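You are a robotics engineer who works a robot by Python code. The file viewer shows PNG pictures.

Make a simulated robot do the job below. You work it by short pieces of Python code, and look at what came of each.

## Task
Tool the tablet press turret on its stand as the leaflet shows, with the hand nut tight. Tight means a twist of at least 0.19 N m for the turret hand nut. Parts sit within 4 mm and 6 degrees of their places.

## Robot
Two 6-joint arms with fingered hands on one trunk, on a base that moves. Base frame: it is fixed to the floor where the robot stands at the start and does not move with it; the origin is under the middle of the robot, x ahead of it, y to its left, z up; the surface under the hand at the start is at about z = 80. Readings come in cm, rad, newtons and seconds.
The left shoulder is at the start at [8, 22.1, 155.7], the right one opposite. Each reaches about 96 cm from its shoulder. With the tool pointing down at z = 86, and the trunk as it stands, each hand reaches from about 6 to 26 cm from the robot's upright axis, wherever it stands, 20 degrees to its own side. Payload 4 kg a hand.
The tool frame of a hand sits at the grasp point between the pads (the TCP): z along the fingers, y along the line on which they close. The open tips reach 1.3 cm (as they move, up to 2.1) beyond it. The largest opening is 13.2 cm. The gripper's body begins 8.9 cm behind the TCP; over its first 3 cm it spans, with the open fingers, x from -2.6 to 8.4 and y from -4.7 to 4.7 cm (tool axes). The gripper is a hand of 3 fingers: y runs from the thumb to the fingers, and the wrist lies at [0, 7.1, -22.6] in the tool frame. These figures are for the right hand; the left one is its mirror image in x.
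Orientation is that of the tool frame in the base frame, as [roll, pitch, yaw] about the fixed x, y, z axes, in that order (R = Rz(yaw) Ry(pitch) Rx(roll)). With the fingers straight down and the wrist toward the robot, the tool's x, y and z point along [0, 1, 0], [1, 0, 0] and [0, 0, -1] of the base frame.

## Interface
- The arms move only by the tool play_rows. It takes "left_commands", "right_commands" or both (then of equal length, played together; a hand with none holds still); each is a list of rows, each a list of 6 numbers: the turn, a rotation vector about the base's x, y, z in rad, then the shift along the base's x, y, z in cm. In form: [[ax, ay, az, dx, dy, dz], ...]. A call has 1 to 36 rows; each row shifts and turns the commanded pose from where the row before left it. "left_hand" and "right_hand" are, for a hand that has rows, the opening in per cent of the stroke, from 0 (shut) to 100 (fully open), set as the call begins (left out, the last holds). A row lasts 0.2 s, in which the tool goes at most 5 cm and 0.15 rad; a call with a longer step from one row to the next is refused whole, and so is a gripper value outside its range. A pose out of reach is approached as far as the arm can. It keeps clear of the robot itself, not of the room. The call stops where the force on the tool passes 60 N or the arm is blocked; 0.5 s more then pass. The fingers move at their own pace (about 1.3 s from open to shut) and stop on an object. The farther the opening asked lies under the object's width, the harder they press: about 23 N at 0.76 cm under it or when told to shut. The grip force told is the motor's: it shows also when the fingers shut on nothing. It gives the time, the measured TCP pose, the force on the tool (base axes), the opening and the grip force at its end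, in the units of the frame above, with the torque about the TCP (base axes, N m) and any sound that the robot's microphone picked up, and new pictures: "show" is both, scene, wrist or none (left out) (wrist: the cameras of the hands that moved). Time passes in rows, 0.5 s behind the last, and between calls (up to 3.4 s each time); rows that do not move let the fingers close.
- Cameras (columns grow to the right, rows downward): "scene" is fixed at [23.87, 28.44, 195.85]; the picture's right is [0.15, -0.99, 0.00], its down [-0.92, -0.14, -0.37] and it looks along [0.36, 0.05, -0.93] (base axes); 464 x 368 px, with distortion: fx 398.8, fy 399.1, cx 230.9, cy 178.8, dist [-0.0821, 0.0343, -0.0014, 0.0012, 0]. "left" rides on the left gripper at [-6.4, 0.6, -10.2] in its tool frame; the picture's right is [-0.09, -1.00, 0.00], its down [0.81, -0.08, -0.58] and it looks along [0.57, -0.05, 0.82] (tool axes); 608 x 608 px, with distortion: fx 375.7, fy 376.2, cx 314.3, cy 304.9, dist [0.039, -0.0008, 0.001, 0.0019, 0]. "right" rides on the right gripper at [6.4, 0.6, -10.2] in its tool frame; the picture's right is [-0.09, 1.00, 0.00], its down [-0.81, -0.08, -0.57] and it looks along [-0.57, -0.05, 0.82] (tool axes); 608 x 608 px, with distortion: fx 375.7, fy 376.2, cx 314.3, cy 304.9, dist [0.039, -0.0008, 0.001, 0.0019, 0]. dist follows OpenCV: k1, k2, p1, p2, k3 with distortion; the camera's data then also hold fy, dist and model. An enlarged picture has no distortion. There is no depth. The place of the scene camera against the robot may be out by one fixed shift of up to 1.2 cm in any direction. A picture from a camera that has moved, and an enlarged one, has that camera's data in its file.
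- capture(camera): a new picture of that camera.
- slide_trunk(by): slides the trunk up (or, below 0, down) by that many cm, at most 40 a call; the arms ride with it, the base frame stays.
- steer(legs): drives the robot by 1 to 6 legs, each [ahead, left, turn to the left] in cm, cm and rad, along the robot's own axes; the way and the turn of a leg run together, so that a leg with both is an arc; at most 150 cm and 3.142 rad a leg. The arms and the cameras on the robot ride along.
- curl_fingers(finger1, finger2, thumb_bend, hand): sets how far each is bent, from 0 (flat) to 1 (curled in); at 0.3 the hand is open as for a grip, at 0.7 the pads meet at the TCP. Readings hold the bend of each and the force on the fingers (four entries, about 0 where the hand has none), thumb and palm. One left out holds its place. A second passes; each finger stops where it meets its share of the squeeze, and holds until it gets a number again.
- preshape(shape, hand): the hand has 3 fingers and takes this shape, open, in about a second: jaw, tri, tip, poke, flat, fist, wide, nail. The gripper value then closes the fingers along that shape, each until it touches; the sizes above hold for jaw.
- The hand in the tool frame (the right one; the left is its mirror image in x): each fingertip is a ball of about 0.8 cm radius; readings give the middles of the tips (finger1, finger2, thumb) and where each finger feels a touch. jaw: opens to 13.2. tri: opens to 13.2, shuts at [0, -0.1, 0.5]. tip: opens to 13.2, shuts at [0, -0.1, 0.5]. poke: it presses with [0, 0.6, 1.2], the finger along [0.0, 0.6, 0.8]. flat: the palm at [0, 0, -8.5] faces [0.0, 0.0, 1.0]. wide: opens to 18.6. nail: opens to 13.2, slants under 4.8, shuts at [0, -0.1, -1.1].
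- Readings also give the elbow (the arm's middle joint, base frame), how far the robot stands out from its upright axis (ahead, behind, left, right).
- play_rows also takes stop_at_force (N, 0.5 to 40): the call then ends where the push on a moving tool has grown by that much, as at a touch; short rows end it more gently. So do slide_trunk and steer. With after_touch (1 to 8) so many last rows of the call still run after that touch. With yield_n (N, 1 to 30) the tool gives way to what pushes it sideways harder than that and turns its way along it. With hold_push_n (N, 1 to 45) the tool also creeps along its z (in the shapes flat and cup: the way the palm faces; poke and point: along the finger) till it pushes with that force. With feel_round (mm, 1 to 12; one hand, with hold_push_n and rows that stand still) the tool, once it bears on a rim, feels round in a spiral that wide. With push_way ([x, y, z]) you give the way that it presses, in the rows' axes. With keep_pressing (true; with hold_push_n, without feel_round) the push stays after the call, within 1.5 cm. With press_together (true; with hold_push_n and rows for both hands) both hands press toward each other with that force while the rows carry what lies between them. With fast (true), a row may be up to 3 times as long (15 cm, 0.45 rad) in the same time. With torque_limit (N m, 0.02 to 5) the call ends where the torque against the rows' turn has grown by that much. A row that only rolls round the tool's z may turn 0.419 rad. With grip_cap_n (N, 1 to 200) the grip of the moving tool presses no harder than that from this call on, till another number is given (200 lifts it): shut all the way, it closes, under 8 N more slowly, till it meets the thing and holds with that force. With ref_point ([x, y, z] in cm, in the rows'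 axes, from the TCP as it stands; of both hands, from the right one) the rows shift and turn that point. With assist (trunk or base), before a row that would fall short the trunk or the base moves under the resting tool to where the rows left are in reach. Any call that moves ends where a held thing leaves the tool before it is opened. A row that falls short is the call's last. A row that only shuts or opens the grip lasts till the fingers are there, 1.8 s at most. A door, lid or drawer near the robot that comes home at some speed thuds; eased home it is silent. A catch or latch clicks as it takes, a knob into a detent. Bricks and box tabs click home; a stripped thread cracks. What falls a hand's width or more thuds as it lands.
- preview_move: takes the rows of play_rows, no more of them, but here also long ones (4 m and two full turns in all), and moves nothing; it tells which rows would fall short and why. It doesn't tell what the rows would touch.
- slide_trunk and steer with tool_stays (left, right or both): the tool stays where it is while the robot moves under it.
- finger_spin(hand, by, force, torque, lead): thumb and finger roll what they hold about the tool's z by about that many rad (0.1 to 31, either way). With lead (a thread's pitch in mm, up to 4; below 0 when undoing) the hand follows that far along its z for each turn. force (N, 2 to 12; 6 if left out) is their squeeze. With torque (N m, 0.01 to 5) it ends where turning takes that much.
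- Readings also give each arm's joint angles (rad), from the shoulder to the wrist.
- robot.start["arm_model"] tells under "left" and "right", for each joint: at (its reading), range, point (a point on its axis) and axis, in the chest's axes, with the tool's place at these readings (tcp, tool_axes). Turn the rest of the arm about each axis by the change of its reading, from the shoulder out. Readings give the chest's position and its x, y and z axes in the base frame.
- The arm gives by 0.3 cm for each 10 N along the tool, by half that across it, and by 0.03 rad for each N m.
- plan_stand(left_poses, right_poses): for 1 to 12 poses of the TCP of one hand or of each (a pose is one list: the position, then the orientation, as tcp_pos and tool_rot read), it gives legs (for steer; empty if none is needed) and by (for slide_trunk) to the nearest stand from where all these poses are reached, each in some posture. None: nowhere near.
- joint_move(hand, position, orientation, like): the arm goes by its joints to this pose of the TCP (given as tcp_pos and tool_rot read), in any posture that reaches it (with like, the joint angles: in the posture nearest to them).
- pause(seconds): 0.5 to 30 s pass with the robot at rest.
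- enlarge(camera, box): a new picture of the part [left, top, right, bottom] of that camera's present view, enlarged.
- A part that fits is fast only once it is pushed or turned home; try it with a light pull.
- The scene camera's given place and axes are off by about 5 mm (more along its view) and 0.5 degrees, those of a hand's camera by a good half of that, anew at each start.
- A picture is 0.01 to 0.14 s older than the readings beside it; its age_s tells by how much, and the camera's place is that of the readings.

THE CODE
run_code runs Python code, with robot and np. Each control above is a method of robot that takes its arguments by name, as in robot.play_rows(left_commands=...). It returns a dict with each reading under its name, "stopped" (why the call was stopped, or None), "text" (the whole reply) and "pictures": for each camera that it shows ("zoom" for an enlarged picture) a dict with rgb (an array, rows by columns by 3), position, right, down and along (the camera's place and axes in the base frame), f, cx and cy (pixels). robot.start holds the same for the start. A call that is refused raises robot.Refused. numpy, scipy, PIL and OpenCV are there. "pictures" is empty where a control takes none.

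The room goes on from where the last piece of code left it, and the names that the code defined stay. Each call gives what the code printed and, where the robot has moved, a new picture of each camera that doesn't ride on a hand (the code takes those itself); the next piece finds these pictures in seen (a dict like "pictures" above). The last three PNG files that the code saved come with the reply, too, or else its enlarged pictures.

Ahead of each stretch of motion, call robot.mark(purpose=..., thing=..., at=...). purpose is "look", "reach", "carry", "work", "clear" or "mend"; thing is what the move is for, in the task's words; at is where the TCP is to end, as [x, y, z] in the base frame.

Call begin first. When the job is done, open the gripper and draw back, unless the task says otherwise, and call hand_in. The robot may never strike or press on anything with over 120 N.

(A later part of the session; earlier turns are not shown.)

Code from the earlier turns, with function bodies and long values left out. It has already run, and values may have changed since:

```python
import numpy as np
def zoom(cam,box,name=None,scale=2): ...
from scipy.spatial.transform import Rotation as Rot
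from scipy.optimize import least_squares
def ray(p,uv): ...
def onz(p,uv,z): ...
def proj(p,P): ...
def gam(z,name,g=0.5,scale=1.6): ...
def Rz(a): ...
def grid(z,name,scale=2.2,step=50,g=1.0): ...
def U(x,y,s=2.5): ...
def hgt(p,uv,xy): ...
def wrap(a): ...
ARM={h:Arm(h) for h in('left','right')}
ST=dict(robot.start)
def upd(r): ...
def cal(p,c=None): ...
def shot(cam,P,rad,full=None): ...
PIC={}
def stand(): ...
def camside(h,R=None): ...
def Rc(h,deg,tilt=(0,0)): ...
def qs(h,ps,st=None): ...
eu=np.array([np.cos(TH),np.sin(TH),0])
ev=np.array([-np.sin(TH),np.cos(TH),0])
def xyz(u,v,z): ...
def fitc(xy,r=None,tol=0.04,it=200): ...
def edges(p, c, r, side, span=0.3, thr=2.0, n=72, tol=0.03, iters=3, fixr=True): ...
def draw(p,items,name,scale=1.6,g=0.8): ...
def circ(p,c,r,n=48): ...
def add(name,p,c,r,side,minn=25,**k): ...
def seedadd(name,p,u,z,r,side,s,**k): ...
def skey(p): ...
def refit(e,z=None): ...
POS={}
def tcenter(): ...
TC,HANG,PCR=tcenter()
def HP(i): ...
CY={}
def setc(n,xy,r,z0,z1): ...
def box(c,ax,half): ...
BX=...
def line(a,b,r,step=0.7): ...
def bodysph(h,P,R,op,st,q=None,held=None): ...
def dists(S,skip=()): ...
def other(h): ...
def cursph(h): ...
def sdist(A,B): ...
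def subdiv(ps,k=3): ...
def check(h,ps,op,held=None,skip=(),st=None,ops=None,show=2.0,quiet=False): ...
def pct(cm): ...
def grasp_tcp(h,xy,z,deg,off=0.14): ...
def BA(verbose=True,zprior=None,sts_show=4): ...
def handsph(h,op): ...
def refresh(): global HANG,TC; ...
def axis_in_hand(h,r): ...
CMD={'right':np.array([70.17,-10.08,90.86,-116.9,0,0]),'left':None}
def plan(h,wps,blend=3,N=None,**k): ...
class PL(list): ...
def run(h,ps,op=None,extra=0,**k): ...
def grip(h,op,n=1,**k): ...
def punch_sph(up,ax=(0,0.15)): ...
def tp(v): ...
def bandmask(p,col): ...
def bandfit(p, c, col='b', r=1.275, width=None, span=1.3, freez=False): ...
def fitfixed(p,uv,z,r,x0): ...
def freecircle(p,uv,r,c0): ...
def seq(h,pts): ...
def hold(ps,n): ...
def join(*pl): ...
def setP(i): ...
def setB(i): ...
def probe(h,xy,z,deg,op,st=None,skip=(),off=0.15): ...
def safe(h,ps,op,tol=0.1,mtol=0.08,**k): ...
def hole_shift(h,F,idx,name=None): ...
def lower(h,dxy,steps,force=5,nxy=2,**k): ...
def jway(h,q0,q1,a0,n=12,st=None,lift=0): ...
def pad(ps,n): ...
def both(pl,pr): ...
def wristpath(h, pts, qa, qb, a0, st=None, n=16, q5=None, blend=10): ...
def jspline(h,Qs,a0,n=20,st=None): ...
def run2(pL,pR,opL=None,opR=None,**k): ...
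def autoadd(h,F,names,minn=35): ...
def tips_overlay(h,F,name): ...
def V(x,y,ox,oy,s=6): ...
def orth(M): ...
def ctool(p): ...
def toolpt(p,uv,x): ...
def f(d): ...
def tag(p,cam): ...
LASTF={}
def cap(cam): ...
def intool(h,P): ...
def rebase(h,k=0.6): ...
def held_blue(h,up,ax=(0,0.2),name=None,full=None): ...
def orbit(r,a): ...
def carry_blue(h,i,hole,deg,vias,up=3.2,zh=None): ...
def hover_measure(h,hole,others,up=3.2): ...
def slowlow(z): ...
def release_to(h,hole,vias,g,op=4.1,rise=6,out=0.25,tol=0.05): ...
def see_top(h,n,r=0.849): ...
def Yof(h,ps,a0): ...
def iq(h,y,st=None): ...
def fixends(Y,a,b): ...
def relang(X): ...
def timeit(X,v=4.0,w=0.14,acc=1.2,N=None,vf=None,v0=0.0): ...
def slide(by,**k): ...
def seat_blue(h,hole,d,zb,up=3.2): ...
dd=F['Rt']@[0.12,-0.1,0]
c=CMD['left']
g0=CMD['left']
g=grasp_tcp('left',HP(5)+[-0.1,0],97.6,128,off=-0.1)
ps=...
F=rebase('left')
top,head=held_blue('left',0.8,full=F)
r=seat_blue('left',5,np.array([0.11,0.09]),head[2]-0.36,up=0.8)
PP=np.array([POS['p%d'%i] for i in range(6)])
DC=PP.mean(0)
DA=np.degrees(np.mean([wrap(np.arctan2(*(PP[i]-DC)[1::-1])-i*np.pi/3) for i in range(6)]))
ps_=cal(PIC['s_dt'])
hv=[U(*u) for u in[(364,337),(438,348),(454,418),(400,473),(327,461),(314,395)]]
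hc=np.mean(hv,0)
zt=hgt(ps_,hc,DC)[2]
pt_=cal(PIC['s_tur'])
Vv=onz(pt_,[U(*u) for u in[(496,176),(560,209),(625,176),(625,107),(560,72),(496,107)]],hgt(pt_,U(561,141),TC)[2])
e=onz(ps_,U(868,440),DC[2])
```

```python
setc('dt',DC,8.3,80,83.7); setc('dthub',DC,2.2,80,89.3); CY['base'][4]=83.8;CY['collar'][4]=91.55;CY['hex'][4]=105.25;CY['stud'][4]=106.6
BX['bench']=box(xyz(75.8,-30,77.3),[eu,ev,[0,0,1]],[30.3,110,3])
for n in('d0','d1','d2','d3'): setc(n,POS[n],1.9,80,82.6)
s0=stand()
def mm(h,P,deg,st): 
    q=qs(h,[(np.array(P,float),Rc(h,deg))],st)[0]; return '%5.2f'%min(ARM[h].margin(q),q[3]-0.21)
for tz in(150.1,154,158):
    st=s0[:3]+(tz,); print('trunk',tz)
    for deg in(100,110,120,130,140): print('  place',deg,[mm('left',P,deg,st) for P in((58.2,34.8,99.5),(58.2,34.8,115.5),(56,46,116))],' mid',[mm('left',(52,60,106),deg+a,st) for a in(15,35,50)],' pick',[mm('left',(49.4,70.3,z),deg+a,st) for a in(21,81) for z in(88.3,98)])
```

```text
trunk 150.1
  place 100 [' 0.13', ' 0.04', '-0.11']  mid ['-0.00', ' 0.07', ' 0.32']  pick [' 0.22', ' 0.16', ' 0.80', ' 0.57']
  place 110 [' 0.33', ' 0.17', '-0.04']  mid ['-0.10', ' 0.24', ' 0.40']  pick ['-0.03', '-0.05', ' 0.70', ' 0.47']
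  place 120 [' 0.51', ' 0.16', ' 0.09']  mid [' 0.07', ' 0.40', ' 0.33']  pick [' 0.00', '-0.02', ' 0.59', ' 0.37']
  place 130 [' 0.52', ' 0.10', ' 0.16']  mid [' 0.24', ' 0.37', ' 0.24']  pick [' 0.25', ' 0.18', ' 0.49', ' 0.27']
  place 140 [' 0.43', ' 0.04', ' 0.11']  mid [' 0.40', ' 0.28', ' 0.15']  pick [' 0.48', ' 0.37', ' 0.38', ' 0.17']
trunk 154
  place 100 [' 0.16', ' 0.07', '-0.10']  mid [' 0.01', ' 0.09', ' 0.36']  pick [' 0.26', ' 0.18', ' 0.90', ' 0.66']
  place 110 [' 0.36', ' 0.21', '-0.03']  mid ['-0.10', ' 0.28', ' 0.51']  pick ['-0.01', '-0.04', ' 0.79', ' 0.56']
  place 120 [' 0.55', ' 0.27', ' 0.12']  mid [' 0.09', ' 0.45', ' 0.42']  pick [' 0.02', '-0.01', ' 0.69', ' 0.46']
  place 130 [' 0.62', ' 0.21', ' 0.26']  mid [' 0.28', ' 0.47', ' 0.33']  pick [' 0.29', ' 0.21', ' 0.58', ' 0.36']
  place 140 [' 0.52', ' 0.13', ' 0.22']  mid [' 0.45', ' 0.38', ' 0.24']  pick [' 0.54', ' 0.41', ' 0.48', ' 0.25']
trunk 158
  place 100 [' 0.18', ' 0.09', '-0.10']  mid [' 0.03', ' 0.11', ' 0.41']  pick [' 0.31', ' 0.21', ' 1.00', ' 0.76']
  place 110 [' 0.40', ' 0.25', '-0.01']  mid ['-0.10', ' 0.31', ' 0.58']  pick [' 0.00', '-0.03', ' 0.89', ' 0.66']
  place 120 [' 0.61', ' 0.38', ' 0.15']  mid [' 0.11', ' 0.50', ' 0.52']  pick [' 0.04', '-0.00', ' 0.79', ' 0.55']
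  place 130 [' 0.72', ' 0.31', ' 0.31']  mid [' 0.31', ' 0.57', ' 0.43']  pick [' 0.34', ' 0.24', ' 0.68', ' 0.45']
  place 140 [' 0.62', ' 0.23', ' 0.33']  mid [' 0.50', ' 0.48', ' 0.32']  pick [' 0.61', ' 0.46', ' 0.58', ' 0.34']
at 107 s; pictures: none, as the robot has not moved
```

```python
gL=grasp_tcp('left',DC+[0.15,0,0],88.3,154,off=0.1); g0=CMD['left']
ps=hold(plan('left',[g0[:4]+[-0.3,0.05,4,0],np.r_[49.5,42,99,130],np.r_[49,60,97.5,148],gL+[0,0,6,0]],blend=4,vf=slowlow(96.5)),2); safe('left',ps,2.4,tol=0.05)
robot.mark(purpose='reach',thing='grey die table',at=list(gL[:3]))
r=run('left',ps,op=2.4); F=rebase('left'); grid(F,'a.png',1.4,g=0.6)
def pattern(h,F,c,ang,rr,idx=range(6),R=5.8,thr=0.8,name=None,span=0.45,minn=22):
    es=[]
    for i in idx:
        a=np.radians(ang+60*i); P=np.array(c)+R*np.array([np.cos(a),np.sin(a),0])
        try: p=shot(h,P,rr+0.6,F)
        except Exception: continue
        e=edges(p,P,rr,1,span=span,thr=thr)
        if e and len(e['uv'])>=minn: e['i']=i; es.append(e); print('  hole',i,np.round(e['c'][:2]-P[:2],2),round(e['r'],3),len(e['uv']))
    if name: draw(F,[proj(cal(F),onz(cal(e['pic']),e['uv'],c[2])) for e in es],name,1.6,g=0.6)
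    return es
es=pattern('left',F,DC,DA,2.083,name='a.png')
S=cap('scene'); p=shot('scene',np.r_[TC[:2],90],11,S); draw(p,[circ(p,np.r_[HP(i),94.85],.85,24) for i in range(6)],'b.png',2)
```

```text
left rows 18 joint margin 0.27 at 18.0 elbow min 1.74 max joint step 0.12 near: {'Pt5': (0.16, 3.3), 'Pt0': (0.22, 0.0), 'P5': (0.38, 0.0), 'hex': (0.99, 0.0), 'P0': (1.61, 0.0), 'stud': (1.81, 0.0)}
t 112.2 stop None left tcp [49.6, 70.43, 94.34] cam 154.0 z-axis [-0.005 -0.003 -1.   ] F [0.4, -0.3, -0.7] T [-0.01, 0.0, 0.0] open 2.44 grip 0.1 q [0.586, 0.052, 0.0, 1.738, -0.265, -1.145, -2.733] chest 150.62
  >> left joints allow a turn about the tool's z of: [0.175, -1.571]
   err [-0.004  0.011  0.04  -0.012 -0.003  0.005]
   off aim [ 0.04 -0.07  0.14]
  hole 0 [0.29 0.21] 2.078 33
  hole 1 [0.31 0.18] 2.077 62
  hole 2 [0.34 0.17] 2.077 68
  hole 3 [0.37 0.2 ] 2.076 68
  hole 4 [0.35 0.24] 2.074 72
  hole 5 [0.23 0.24] 2.146 29
at 112 s; pictures: scene, a.png, b.png
```

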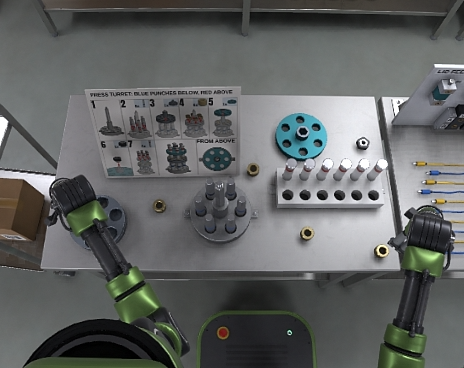

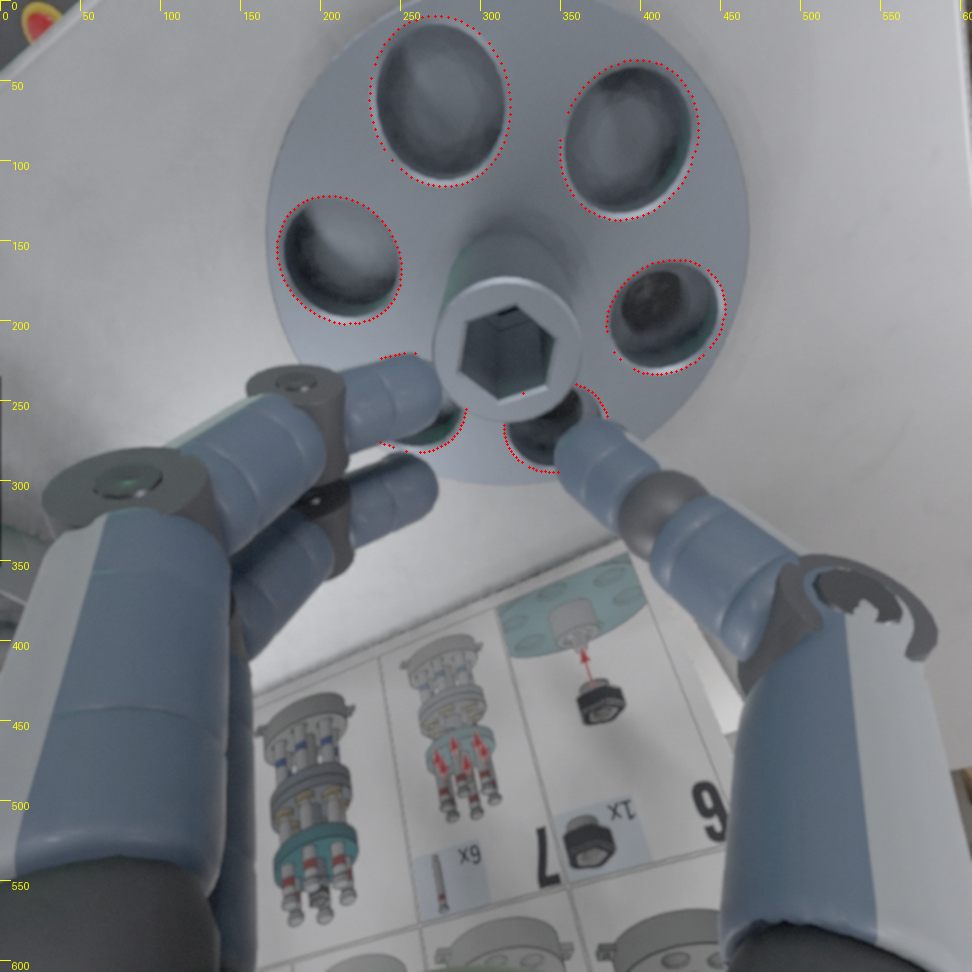

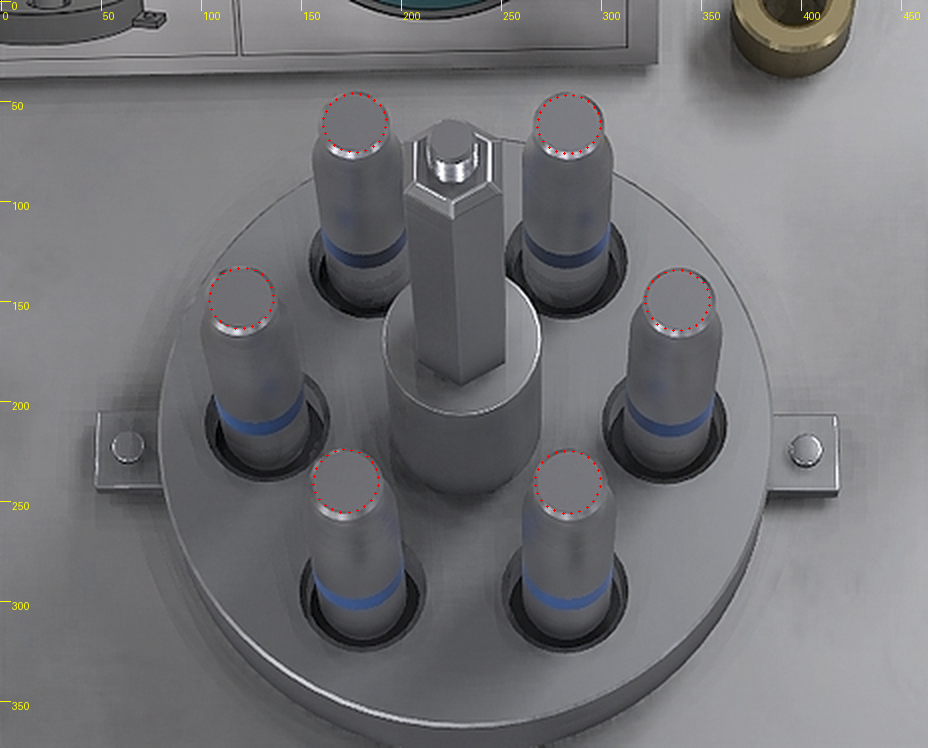

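```python
def platefit(es,c,ang,rr,R=5.8,tilt=True):
    data=[(e['i'],np.array(cal(e['pic'])['position']),ray(cal(e['pic']),e['uv'])) for e in es]
    def f(x):
        M=Rot.from_rotvec([x[4],x[5],0]).as_matrix()@Rz(np.radians(x[3])); out=[]
        for i,o,d in data:
            oo=M.T@(o-x[:3]); dd=d@M; P=oo[:2]-dd[:,:2]*(oo[2]/dd[:,2])[:,None]; out.append(np.linalg.norm(P-R*np.array([np.cos(i*np.pi/3),np.sin(i*np.pi/3)]),axis=1)-x[6])
        return np.r_[np.concatenate(out),x[4:6]*(0.1 if tilt else 100),(x[6]-rr)*1]
    s=least_squares(f,np.r_[c,ang,0,0,rr],loss='soft_l1',f_scale=0.015); print('plate',np.round(s.x[:3],2),'angle',round(s.x[3],2),'tilt',np.round(s.x[4:6],4),'r',round(s.x[6],3),'med',round(np.median(np.abs(s.fun)),4)); return s.x
x=platefit([e for e in es if len(e['uv'])>40],DC+[.33,.2,0],DA,2.078)
def rel_goal(h,P,want,F=None):
    # commanded TCP place at which the point P (as this picture sees it) lies at 'want' in the tool frame
    F=F or LASTF[h]; return CMD[h][:3]+(np.array(P)-Rc(h,CMD[h][3],CMD[h][4:6])@np.array(want)-F['tcp'])
gp=rel_goal('left',x[:3],[0,0.1,4.6]); print(gp)
c=CMD['left']; ps=plan('left',[np.r_[gp[:2],c[2]-1.5,c[3]],np.r_[gp,c[3]]],v=1.6,acc=0.6); safe('left',ps,lambda k:min(6.4,2.4+2*k))
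r=run('left',ps,op=6.4); r=grip('left',0,n=3)
F=cap('left'); grid(F,'a.png',1.2,g=0.6)
```

```text
plate [49.78 70.52 83.54] angle -0.27 tilt [ 0.002 -0.   ] r 2.09 med 0.0032
[49.776 70.695 88.018]
left rows 7 joint margin 0.27 at 0.0 elbow min 1.55 max joint step 0.04 near: {'dthub': (0.64, 7.0)}
t 113.9 stop None left tcp [49.62, 70.83, 87.99] cam 153.9 z-axis [-0.005 -0.003 -1.   ] F [-0.6, -0.1, 0.5] T [0.03, -0.01, 0.0] open 6.28 grip 0.0 q [0.593, 0.059, 0.0, 1.543, -0.291, -0.962, -2.681] chest 150.62
  >> left joints allow a turn about the tool's z of: [0.175, -1.92]
   err [-0.156  0.135 -0.028 -0.069 -0.003  0.005]
t 115.8 stop None left tcp [49.61, 70.84, 87.93] cam 154.0 z-axis [-0.005 -0.004 -1.   ] F [-0.5, 0.6, 1.0] T [-0.02, 0.06, 0.05] open 3.6 grip 23.2 q [0.593, 0.059, 0.0, 1.541, -0.291, -0.962, -2.679] chest 150.62
  >> left joints allow a turn about the tool's z of: [0.175, -1.92]
   tips [[-1.26, 2.59, 0.54], [1.17, 2.49, 0.51], [0.02, -2.45, 0.29]] ff [11.0, 10.8, 0.0, 0.0, 21.8, 0.0] meanF [0.01, -0.06, 0.11]
at 116 s; pictures: scene, a.png
```

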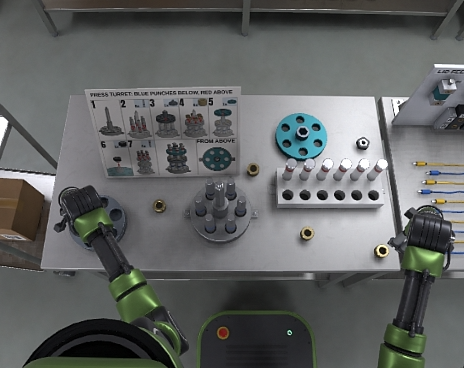

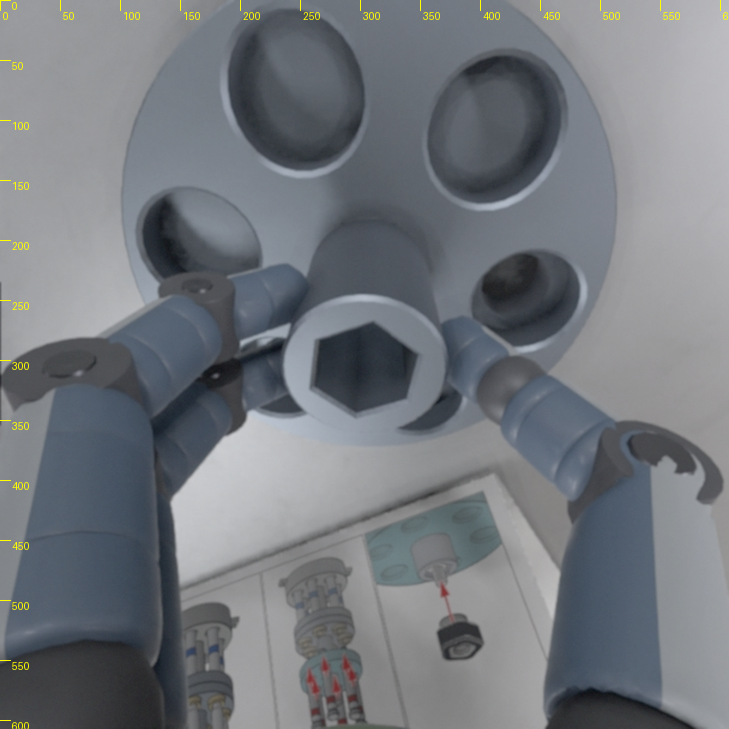

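```python
def held_plate(h,zc,ang,rr,idx,name=None,ax=(0,0.15),tilt0=None):
    F=cap(h); c=F['tcp']+F['Rt']@[*ax,zc]; es=pattern(h,F,c,ang,rr,idx=idx,name=name,minn=30,span=0.4); x=platefit(es,c,ang,rr)
    M=Rot.from_rotvec([x[4],x[5],0]).as_matrix(); print('in hand',np.round(intool(h,x[:3]),2),'axis in hand',np.round(F['Rt'].T@M[:,2],4),'cam side',round(camside(h,F['Rt']),2)); return x,F
x0,F=held_plate('left',4.4,-0.27,2.09,[1,2,3,4])
robot.mark(purpose='carry',thing='grey die table',at=[58.3,34.8,99.2])
r=slide(7.6); print(r['left_fingertips'],r['left_finger forces'])
x,F=held_plate('left',4.4,-0.27,2.09,[1,2,3,4],name='a.png')
```

```text
hole 1 [ 0.11 -0.06] 2.091 55
  hole 2 [ 0.12 -0.05] 2.089 67
  hole 3 [ 0.12 -0.04] 2.087 63
  hole 4 [ 0.1  -0.03] 2.085 49
plate [49.7  70.46 83.66] angle -0.33 tilt [ 0.002 -0.001] r 2.091 med 0.0033
in hand [0.13 0.15 4.42] axis in hand [-0.003  0.006 -1.   ] cam side 154.05
t 117.1 stop the held thing left the tool; the commanded pose is now the measured one left tcp [49.73, 70.83, 92.68] cam 154.0 z-axis [-0.001  0.001 -1.   ] F [0.3, -0.2, 0.1] T [0.09, 0.0, 0.0] open 1.01 grip 22.9 q [0.592, 0.058, 0.0, 1.56, -0.291, -0.974, -2.683] chest 154.65
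  >> stopped: the held thing left the tool; the commanded pose is now the measured one
t 117.1 stop the held thing left the tool; the commanded pose is now the measured one right tcp [55.03, -13.76, 100.23] cam -125.1 z-axis [ 0.002  0.006 -1.   ] F [-0.6, 0.0, 0.9] T [-0.04, -0.03, 0.01] open 3.79 grip 0.1 q [0.281, -0.319, 0.0, 2.143, -0.321, -1.197, -2.637] chest 154.65
  >> stopped: the held thing left the tool; the commanded pose is now the measured one
[[-1.21, 0.46, 0.03], [1.23, 0.43, 0.09], [0.07, -0.12, -0.34]] [0.0, 0.0, 0.0, 0.0, 0.1, 0.1]
Traceback (most recent call last):
  File "code73", line 7, in <module>
    x,F=held_plate('left',4.4,-0.27,2.09,[1,2,3,4],name='a.png')
        ~~~~~~~~~~^^^^^^^^^^^^^^^^^^^^^^^^^^^^^^^^^^^^^^^^^^^^^^
  File "code73", line 2, in held_plate
    F=cap(h); c=F['tcp']+F['Rt']@[*ax,zc]; es=pattern(h,F,c,ang,rr,idx=idx,name=name,minn=30,span=0.4); x=platefit(es,c,ang,rr)
                                                                                                          ~~~~~~~~^^^^^^^^^^^^^
  File "code72", line 8, in platefit
    s=least_squares(f,np.r_[c,ang,0,0,rr],loss='soft_l1',f_scale=0.015); print('plate',np.round(s.x[:3],2),'angle',round(s.x[3],2),'tilt',np.round(s.x[4:6],4),'r',round(s.x[6],3),'med',round(np.median(np.abs(s.fun)),4)); return s.x
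  File "code72", line 7, in f
    return np.r_[np.concatenate(out),x[4:6]*(0.1 if tilt else 100),(x[6]-rr)*1]
                 ~~~~~~~~~~~~~~^^^^^
ValueError: need at least one array to concatenate
at 117 s; pictures: scene, a.png
```

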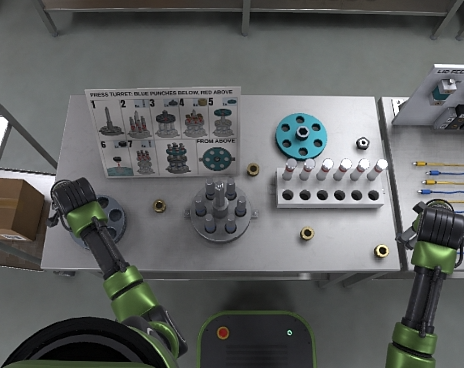

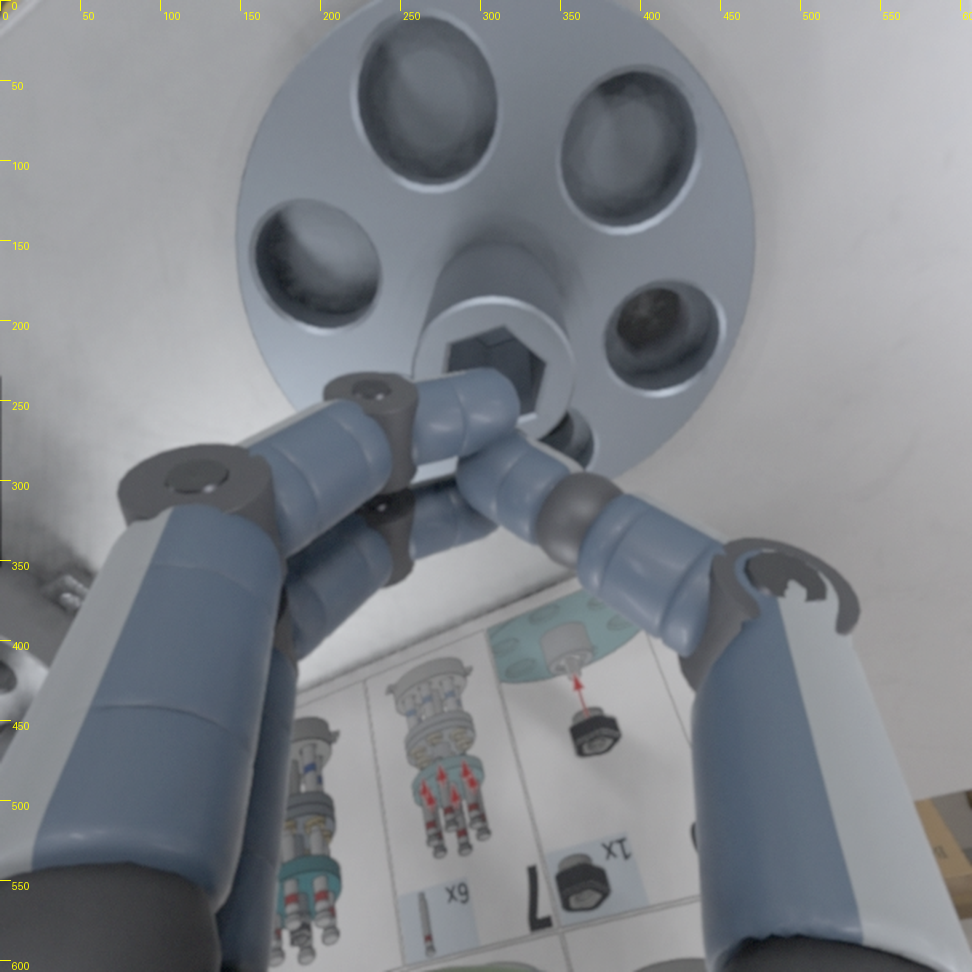

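```python
print([l for l in r['text'].split('\n') if 'sound' in l.lower() or 'hear' in l.lower() or 'thud' in l.lower()], [k for k in r if not k.startswith(('left','right'))])
CMD['left']=np.r_[49.75,70.75,92.72,154,0,0]; CMD['right']=np.r_[55.0,-13.9,100.25,-125,0,0]
F=rebase('left'); es=pattern('left',F,np.array([49.7,70.46,83.66]),-0.3,2.09,idx=[1,2,3,4],minn=30,span=0.7); x=platefit(es,np.array([49.7,70.46,83.66]),-0.3,2.09); print(intool('left',x[:3]))
S=cap('scene'); gam(zoom('scene',[40,160,150,270]),'a.png',0.7,2)
```

```text
[] ['stopped', 'text', 'clock', 'trunk travel left (down, up)', 'robot x, y, heading', 'stands out', 'chest position', 'chest axes', 'pictures']
   off aim [-0.02  0.05  0.07]
  hole 1 [0.16 0.15] 2.072 69
  hole 2 [0.22 0.32] 2.072 69
  hole 3 [0.1  0.46] 2.07 67
  hole 4 [-0.08  0.43] 2.068 72
plate [49.8  70.73 83.47] angle -2.01 tilt [ 0.002 -0.001] r 2.091 med 0.0031
[0.086 0.041 9.403]
at 117 s; pictures: a.png
```

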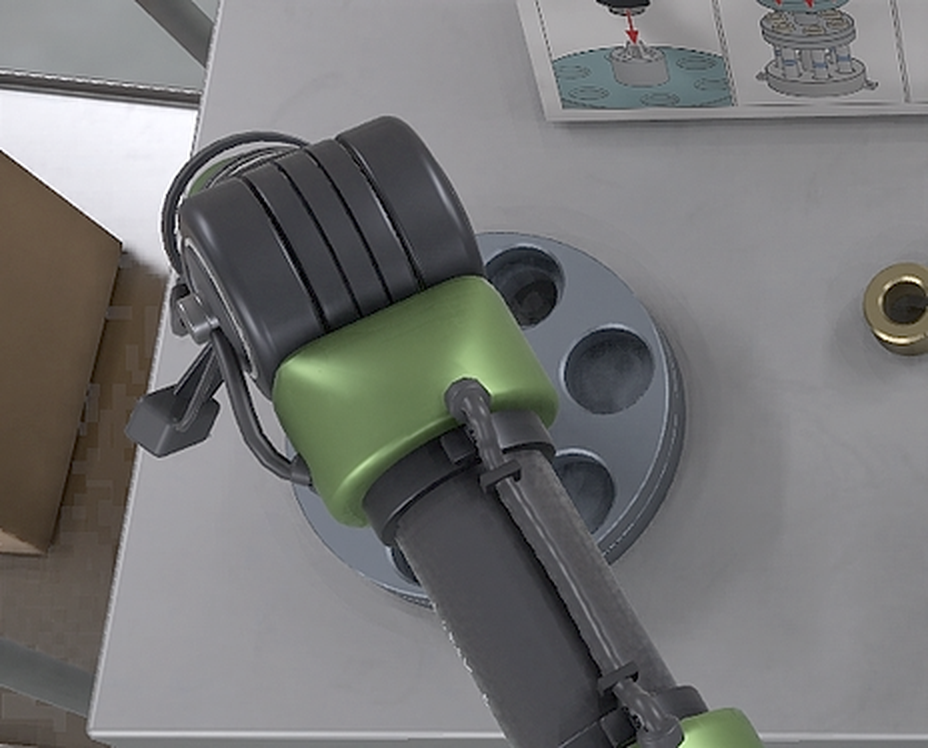

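```python
gp=rel_goal('left',x[:3],[0,0.15,3.4]); print(gp); DC=x[:3].copy(); DA=x[3]
setc('dt',DC,8.3,80,83.6); setc('dthub',DC,2.2,80,89.2)
c=CMD['left']; ps=hold(plan('left',[np.r_[gp[:2],c[2]-1.0,c[3]],np.r_[gp,c[3]]],v=1.6,acc=0.6),2); safe('left',ps,lambda k:min(6.4,1+2*k))
robot.mark(purpose='mend',thing='grey die table',at=list(gp))
r=run('left',ps,op=6.4); r=grip('left',0,n=3)
x0,F=held_plate('left',3.4,DA,2.09,[1,2,3,4])
for k in range(3):
    c=CMD['left']; r=run('left',seq('left',[c[:3]+[0,0,0.13*(i+1)] for i in range(3)]),extra=2); print('   mean',r['left_mean force'],r['left_fingertips'],r['left_finger forces'])
    x,F=held_plate('left',3.4+0.15*k,DA,2.09,[1,2,3,4])
    if intool('left',x[:3])[2]>4.3 or r['stopped']: break
```

```text
[49.871 70.86  86.762]
left rows 8 joint margin 0.32 at 0.0 elbow min 1.36 max joint step 0.05 near: {'dthub': (1.01, 8.0), 'dt': (1.89, 8.0)}
t 120.3 stop None left tcp [49.83, 71.03, 86.84] cam 154.0 z-axis [-0.001  0.001 -1.   ] F [-0.8, 0.3, -0.6] T [-0.04, 0.01, 0.04] open 6.31 grip 0.1 q [0.592, 0.084, 0.0, 1.365, -0.333, -0.815, -2.616] chest 154.43
  >> left joints allow a turn about the tool's z of: [0.175, -5.76]
   err [-0.041  0.17   0.078 -0.012  0.001  0.001]
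t 122.2 stop None left tcp [49.77, 70.93, 86.76] cam 154.0 z-axis [-0.002 -0.001 -1.   ] F [-0.1, 1.3, -0.1] T [-0.08, 0.05, 0.02] open 3.4 grip 21.6 q [0.59, 0.084, 0.0, 1.363, -0.332, -0.815, -2.615] chest 154.42
  >> left joints allow a turn about the tool's z of: [0.175, -5.76]
   tips [[-1.23, 2.62, 0.44], [1.28, 2.41, 0.51], [0.0, -2.52, 0.44]] ff [11.1, 9.9, 0.0, 0.0, 21.6, 0.1] meanF [0.21, 0.21, 0.13]
  hole 1 [0.02 0.01] 2.108 51
  hole 2 [-0.02  0.03] 2.105 70
  hole 3 [-0.05  0.  ] 2.104 56
  hole 4 [-0.05 -0.03] 2.096 53
plate [49.79 70.79 83.52] angle -2.13 tilt [0.002 0.   ] r 2.091 med 0.0032
in hand [-0.05  0.17  3.32] axis in hand [-0.001  0.003 -1.   ] cam side 153.97
t 123.4 stop None left tcp [49.92, 70.9, 86.86] cam 154.0 z-axis [-0.001 -0.001 -1.   ] F [0.8, -0.8, -6.6] T [-0.09, -0.02, 0.08] open 3.17 grip 22.8 q [0.593, 0.082, 0.0, 1.372, -0.328, -0.82, -2.62] chest 154.55
  >> left joints allow a turn about the tool's z of: [0.175, -5.76]
   err [ 0.049  0.04  -0.292  0.045 -0.001  0.001]
   mean [1.63, -0.09, -6.27] [[-1.17, 2.47, 0.54], [1.2, 2.18, 0.5], [0.04, -2.12, 0.3]] [11.2, 9.7, 0.0, 0.0, 19.1, 0.1]
  hole 1 [-0.11 -0.05] 2.081 54
  hole 2 [-0.08 -0.01] 2.082 69
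  hole 3 [-0.09  0.02] 2.083 57
  hole 4 [-0.13  0.03] 2.084 52
plate [49.67 70.6  83.57] angle -2.35 tilt [0.001 0.001] r 2.091 med 0.0032
in hand [-0.08  0.21  3.46] axis in hand [ 0.     0.005 -1.   ] cam side 154.02
t 125.0 stop None left tcp [49.97, 70.89, 87.76] cam 154.0 z-axis [-0.     0.002 -1.   ] F [-0.1, -2.5, 0.1] T [-0.03, -0.02, 0.07] open 1.36 grip 23.1 q [0.59, 0.079, 0.0, 1.396, -0.326, -0.838, -2.623] chest 154.43
  >> left joints allow a turn about the tool's z of: [0.175, -5.76]
   err [0.099 0.03  0.218 0.045 0.002 0.   ]
   mean [2.99, -3.01, -0.58] [[-1.18, 0.88, 0.11], [1.14, 0.27, -0.03], [-0.04, 0.22, -0.47]] [2.7, 0.0, 0.0, 0.1, 0.1, 0.0]
Traceback (most recent call last):
  File "code75", line 9, in <module>
    x,F=held_plate('left',3.4+0.15*k,DA,2.09,[1,2,3,4])
        ~~~~~~~~~~^^^^^^^^^^^^^^^^^^^^^^^^^^^^^^^^^^^^^
  File "code73", line 2, in held_plate
    F=cap(h); c=F['tcp']+F['Rt']@[*ax,zc]; es=pattern(h,F,c,ang,rr,idx=idx,name=name,minn=30,span=0.4); x=platefit(es,c,ang,rr)
                                                                                                          ~~~~~~~~^^^^^^^^^^^^^
  File "code72", line 8, in platefit
    s=least_squares(f,np.r_[c,ang,0,0,rr],loss='soft_l1',f_scale=0.015); print('plate',np.round(s.x[:3],2),'angle',round(s.x[3],2),'tilt',np.round(s.x[4:6],4),'r',round(s.x[6],3),'med',round(np.median(np.abs(s.fun)),4)); return s.x
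  File "code72", line 7, in f
    return np.r_[np.concatenate(out),x[4:6]*(0.1 if tilt else 100),(x[6]-rr)*1]
                 ~~~~~~~~~~~~~~^^^^^
ValueError: need at least one array to concatenate
at 125 s; pictures: scene, 289_zoom.png, 290_zoom.png, 291_zoom.png
```

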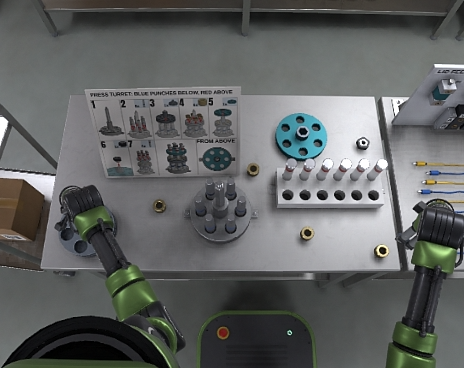

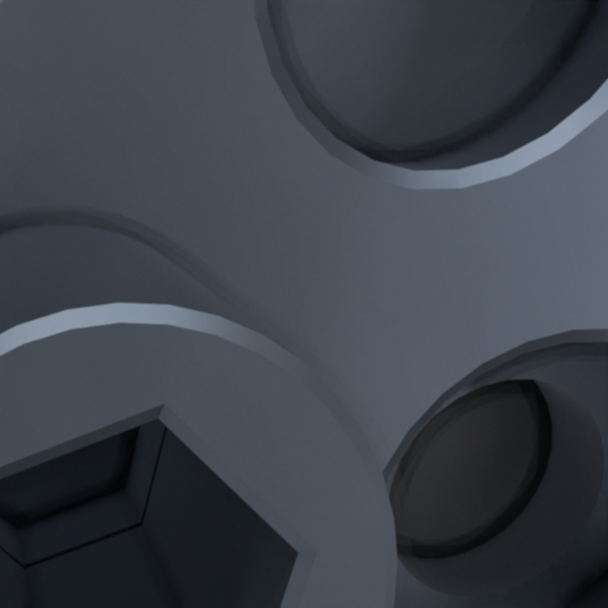

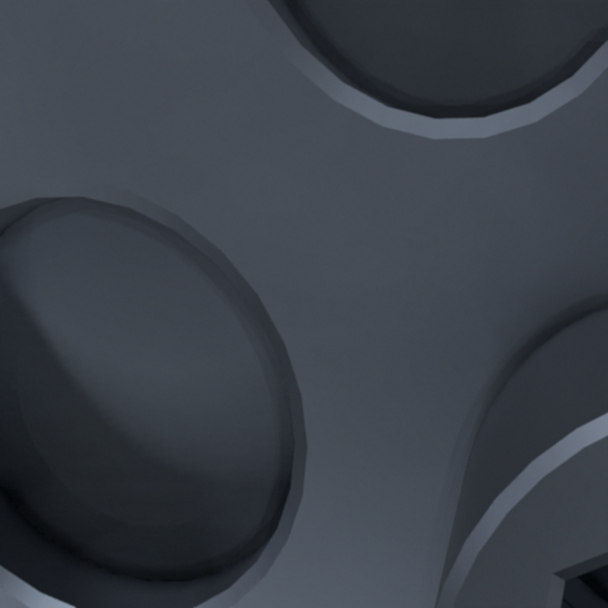

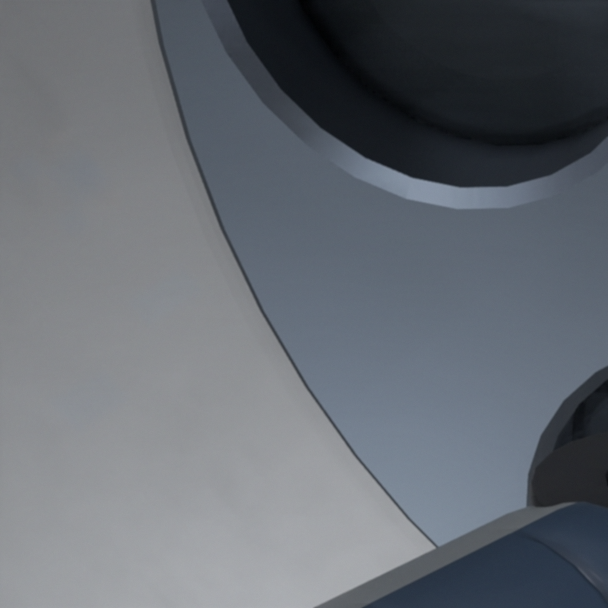

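```python
F=cap('left'); grid(F,'a.png',1.6,g=0.55); gam(zoom('scene',[40,170,140,280]),'b.png',0.7,2); print(r['text'])
```

```text
clock: 125.0
left_tcp_pos: [49.97, 70.89, 87.76]
left_tool_rot: [-3.14, 0.001, -0.453]
left_wrist_force: [-0.1, -2.5, 0.1]
left_mean force: [2.99, -3.01, -0.58]
left_wrist_torque: [-0.03, -0.02, 0.07]
left_opening: 1.36
left_grip_force: 23.1
left_shape: jaw
left_bend: [0.71, 0.74, 0.88]
left_finger forces: [2.7, 0.0, 0.0, 0.1, 0.1, 0.0]
left_fingertips: [[-1.18, 0.88, 0.11], [1.14, 0.27, -0.03], [-0.04, 0.22, -0.47]]
left_touch: [[-1.4, 0.6, 0.72], -, -]
left_joint angles: [0.59, 0.079, 0.0, 1.396, -0.326, -0.838, -2.623]
left_elbow: [21.74, 42.05, 117.38]
right_tcp_pos: [54.93, -14.0, 100.37]
right_tool_rot: [-3.14, 0.006, -2.183]
right_wrist_force: [-0.7, 0.4, 0.4]
right_mean force: [0.38, -0.27, -0.2]
right_wrist_torque: [0.0, 0.03, 0.01]
right_opening: 3.79
right_grip_force: 0.2
right_shape: jaw
right_bend: [0.59, 0.59, 0.58]
right_finger forces: [0.1, 0.0, 0.1, 0.1, 0.1, 0.0]
right_fingertips: [[1.16, 2.6, 0.52], [-1.2, 2.58, 0.54], [-0.04, -2.69, 0.39]]
right_joint angles: [0.281, -0.319, 0.0, 2.157, -0.318, -1.211, -2.642]
right_elbow: [15.36, -5.54, 117.81]
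left joints allow a turn about the tool's z of: [0.175, -5.76]
trunk travel left (down, up): [-79.7, 4.3]
robot x, y, heading: [12.12, 14.11, 0.149]
stands out: [49.9, 29.0, 55.7, 40.8]
chest position: [12.31, 14.04, 154.43]
chest axes: [[0.9889, 0.1486, -0.0012], [-0.1486, 0.9889, 0.0005], [0.0012, -0.0003, 1.0]]
at 125 s; pictures: a.png, b.png
```

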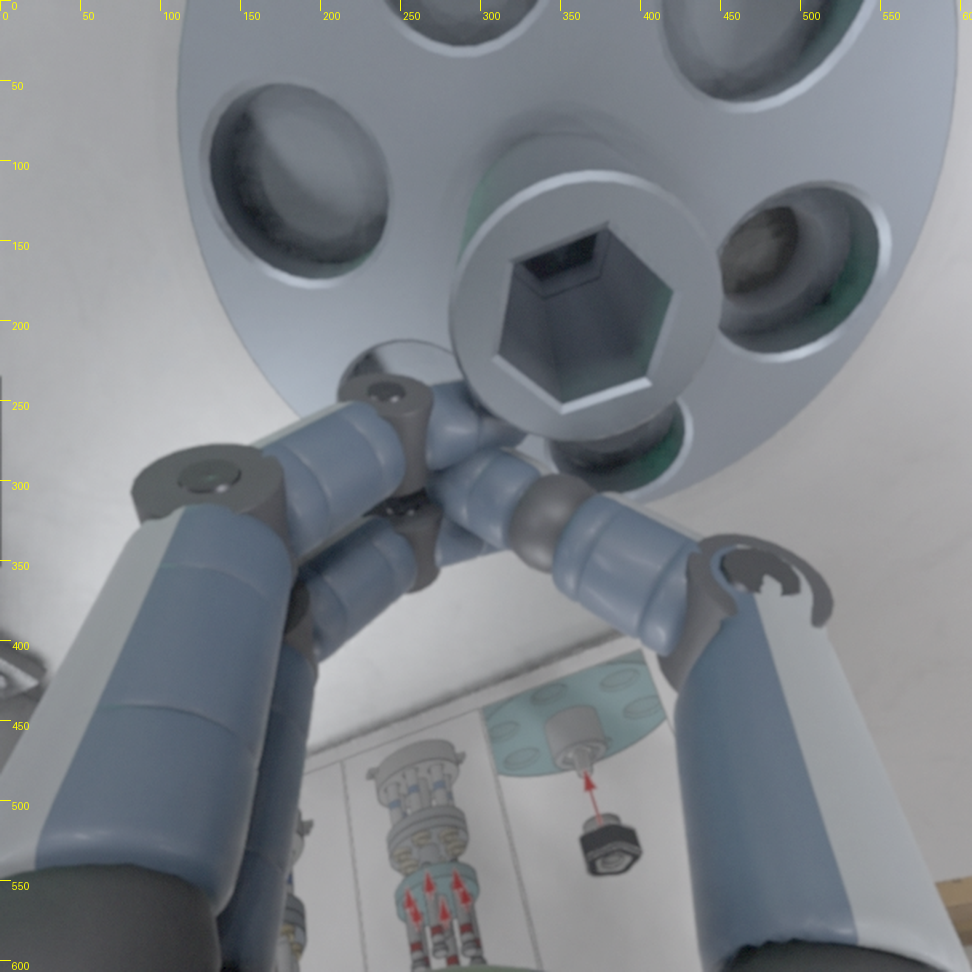

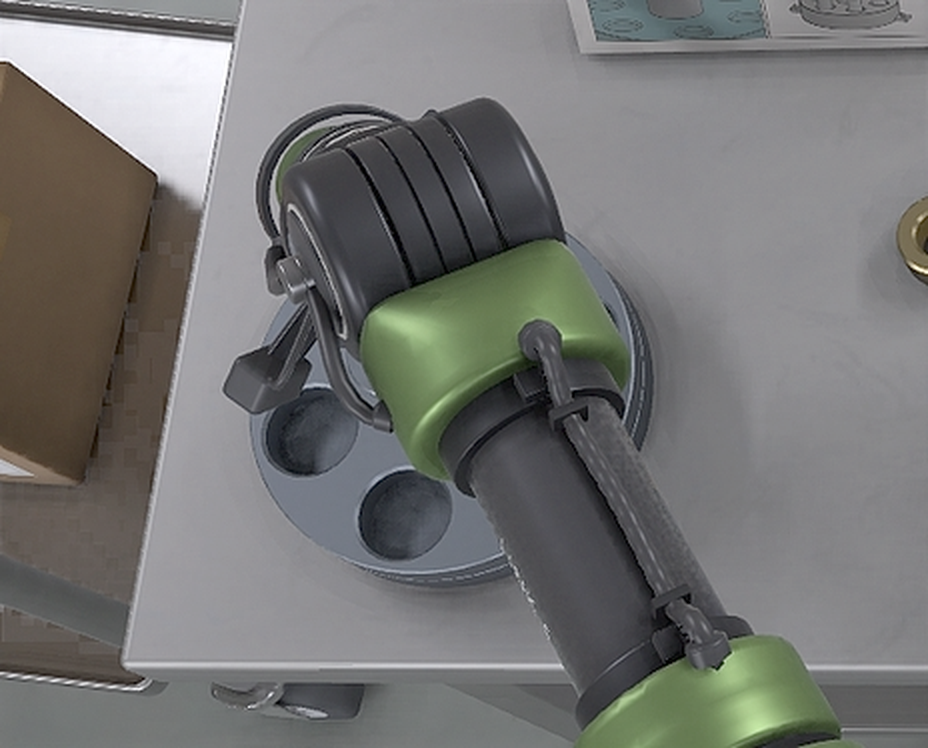

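```python
q=cal(F); c4=onz(q,U(296,183,1.6),83.55); c1=onz(q,U(804,268,1.6),83.55); cc=(c4+c1)/2; a=np.degrees(np.arctan2(*(c1-c4)[1::-1]))-60; print(cc,a,np.linalg.norm(c1-c4))
es=pattern('left',F,cc,a,2.09,idx=[1,2,3,4],minn=20,span=0.5); x=platefit(es,cc,a,2.09); hc=intool('left',x[:3]); print(hc)
for t in ST['left_fingertips']+[[-1.4,0.6,0.72]]:
    d=np.array(t[:2])-hc[:2]; w=F['Rt']@np.r_[d,0]; print(t,'r',round(np.linalg.norm(d),2),'angle in plate',round(np.degrees(np.arctan2(w[1],w[0]))-x[3],1),'above plate',round(hc[2]-t[2],2))
z=tag(zoom('left',[210,40,470,340]),'left'); draw(z,[circ(z,x[:3]+[0,0,5.6],2.1),circ(z,x[:3]+[0,0,0],2.2),circ(z,x[:3]+[0,0,3.5],2.2),proj(cal(z),F['tcp']+F['Rt']@[-1.4,0.6,0.72])],'a.png',1.8,g=0.5)
```

```text
[47.397 73.357 83.55 ] 0.5118926782496089 11.760759577229514
  hole 1 [ 0.24 -0.14] 2.094 56
  hole 2 [ 0.23 -0.09] 2.093 33
  hole 3 [ 0.18 -0.06] 2.096 22
  hole 4 [ 0.14 -0.09] 2.09 67
plate [47.58 73.24 83.56] angle -0.04 tilt [ 0.002 -0.001] r 2.09 med 0.0031
[-3.343 -1.041  4.322]
[-1.18, 0.88, 0.11] r 2.89 angle in plate -67.5 above plate 4.21
[1.14, 0.27, -0.03] r 4.67 angle in plate -42.2 above plate 4.35
[-0.04, 0.22, -0.47] r 3.54 angle in plate -46.8 above plate 4.79
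[-1.4, 0.6, 0.72] r 2.54 angle in plate -66.1 above plate 3.6
at 125 s; pictures: a.png
```

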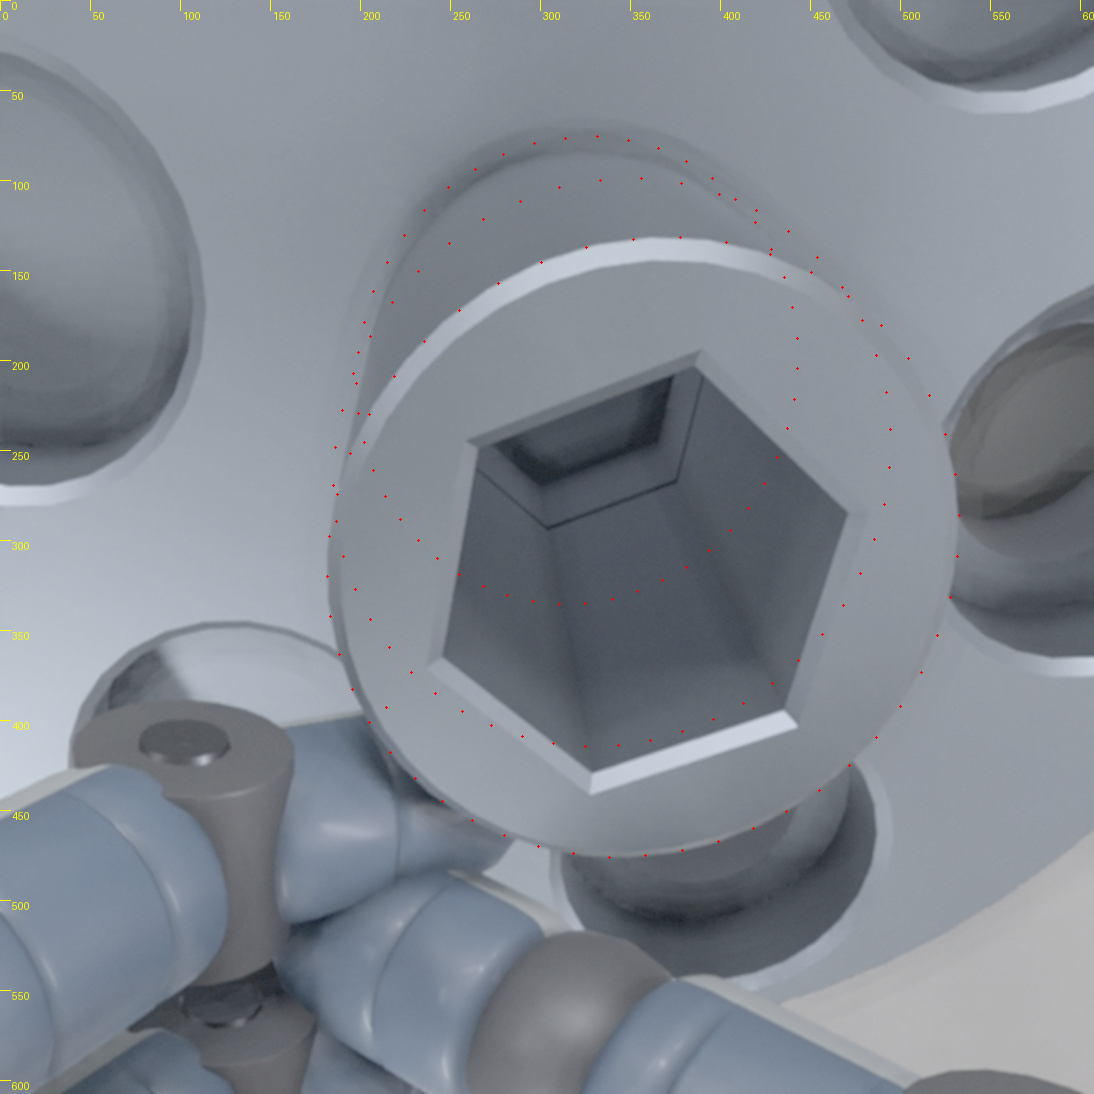

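```python
import os,glob
fs=sorted(glob.glob('*.png'),key=os.path.getmtime); print(fs[-32:])
```

```text
['c.png', 'b.png', 'a.png']
at 125 s; pictures: none, as the robot has not moved
```

```python
DC=x[:3].copy(); DA=x[3]; setc('dt',DC,8.3,80,83.6); setc('dthub',DC,2.1,80,89.2)
CMD['left']=np.r_[49.87,70.86,87.6,154,0,0]; F=rebase('left')
gp=rel_goal('left',x[:3],[0,0.12,4.3]); c=CMD['left']; print(gp)
ps=hold(plan('left',[np.r_[gp,c[3]]],v=1.2,acc=0.5),3); check('left',ps,7.2)
robot.mark(purpose='mend',thing='grey die table',at=list(gp))
r=run('left',ps,op=7.2); x1,F=held_plate('left',4.3,DA,2.09,[1,2,3,4])
LOG=[]
def status(h='left',pic=True):
    T=np.array(ST[h+'_fingertips']); a=axis_in_hand(h,2.1); print('  F',ST.get(h+'_mean force'),'open',ST[h+'_opening'],'grip',ST[h+'_grip_force'],'ff',ST[h+'_finger forces'],'circle',np.round(a,2),'tips',T.tolist(),'touch',ST.get(h+'_touch'))
    LOG.append((dict(ST),cap(h))); return a
r=upd(robot.play_rows(left_commands=[[0.]*6]*4,left_hand=0)); status()
x0,F=held_plate('left',4.3,DA,2.09,[1,2,3,4])
```

```text
off aim [ 0.19 -0.01  0.23]
[47.493 73.375 87.722]
left rows 8 joint margin 0.26 at 8.0 elbow min 1.4 max joint step 0.04 near: {'dthub': (1.27, 5.7)}
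t 129.6 stop None left tcp [47.44, 73.51, 87.57] cam 154.0 z-axis [-0.003  0.001 -1.   ] F [-0.8, -0.2, -0.9] T [-0.01, 0.0, 0.0] open 7.23 grip 0.1 q [0.677, 0.08, 0.0, 1.393, -0.257, -0.812, -2.738] chest 154.46
  >> left joints allow a turn about the tool's z of: [0.175, -5.934]
   err [-0.053  0.135 -0.152 -0.012  0.001  0.003]
  hole 1 [0.18 0.15] 2.12 56
  hole 2 [0.1  0.13] 2.119 70
  hole 3 [0.08 0.06] 2.116 62
  hole 4 [0.12 0.01] 2.113 54
plate [47.57 73.26 83.46] angle 0.1 tilt [ 0.002 -0.001] r 2.091 med 0.0035
in hand [0.02 0.02 4.12] axis in hand [-0.001  0.001 -1.   ] cam side 153.94
  F [0.07, 0.37, 0.14] open 3.46 grip 23.3 ff [10.9, 9.9, 0.0, 0.1, 22.6, 0.0] circle [-0.01  0.15  2.6 ] tips [[-1.11, 2.51, 0.52], [1.17, 2.47, 0.47], [0.04, -2.45, 0.45]] touch [[-0.94, 2.1, 0.46], [0.72, 2.02, 0.47], [-0.03, -1.86, 0.43]]
  hole 1 [0.2  0.05] 2.124 58
  hole 2 [0.11 0.03] 2.124 70
  hole 3 [ 0.08 -0.06] 2.123 62
  hole 4 [ 0.12 -0.12] 2.115 50
plate [47.46 73.23 83.54] angle 0.12 tilt [ 0.001 -0.   ] r 2.09 med 0.0033
in hand [0.06 0.12 4.07] axis in hand [-0.001  0.002 -1.   ] cam side 154.05
at 132 s; pictures: scene, 311_zoom.png, 312_zoom.png, 313_zoom.png
```

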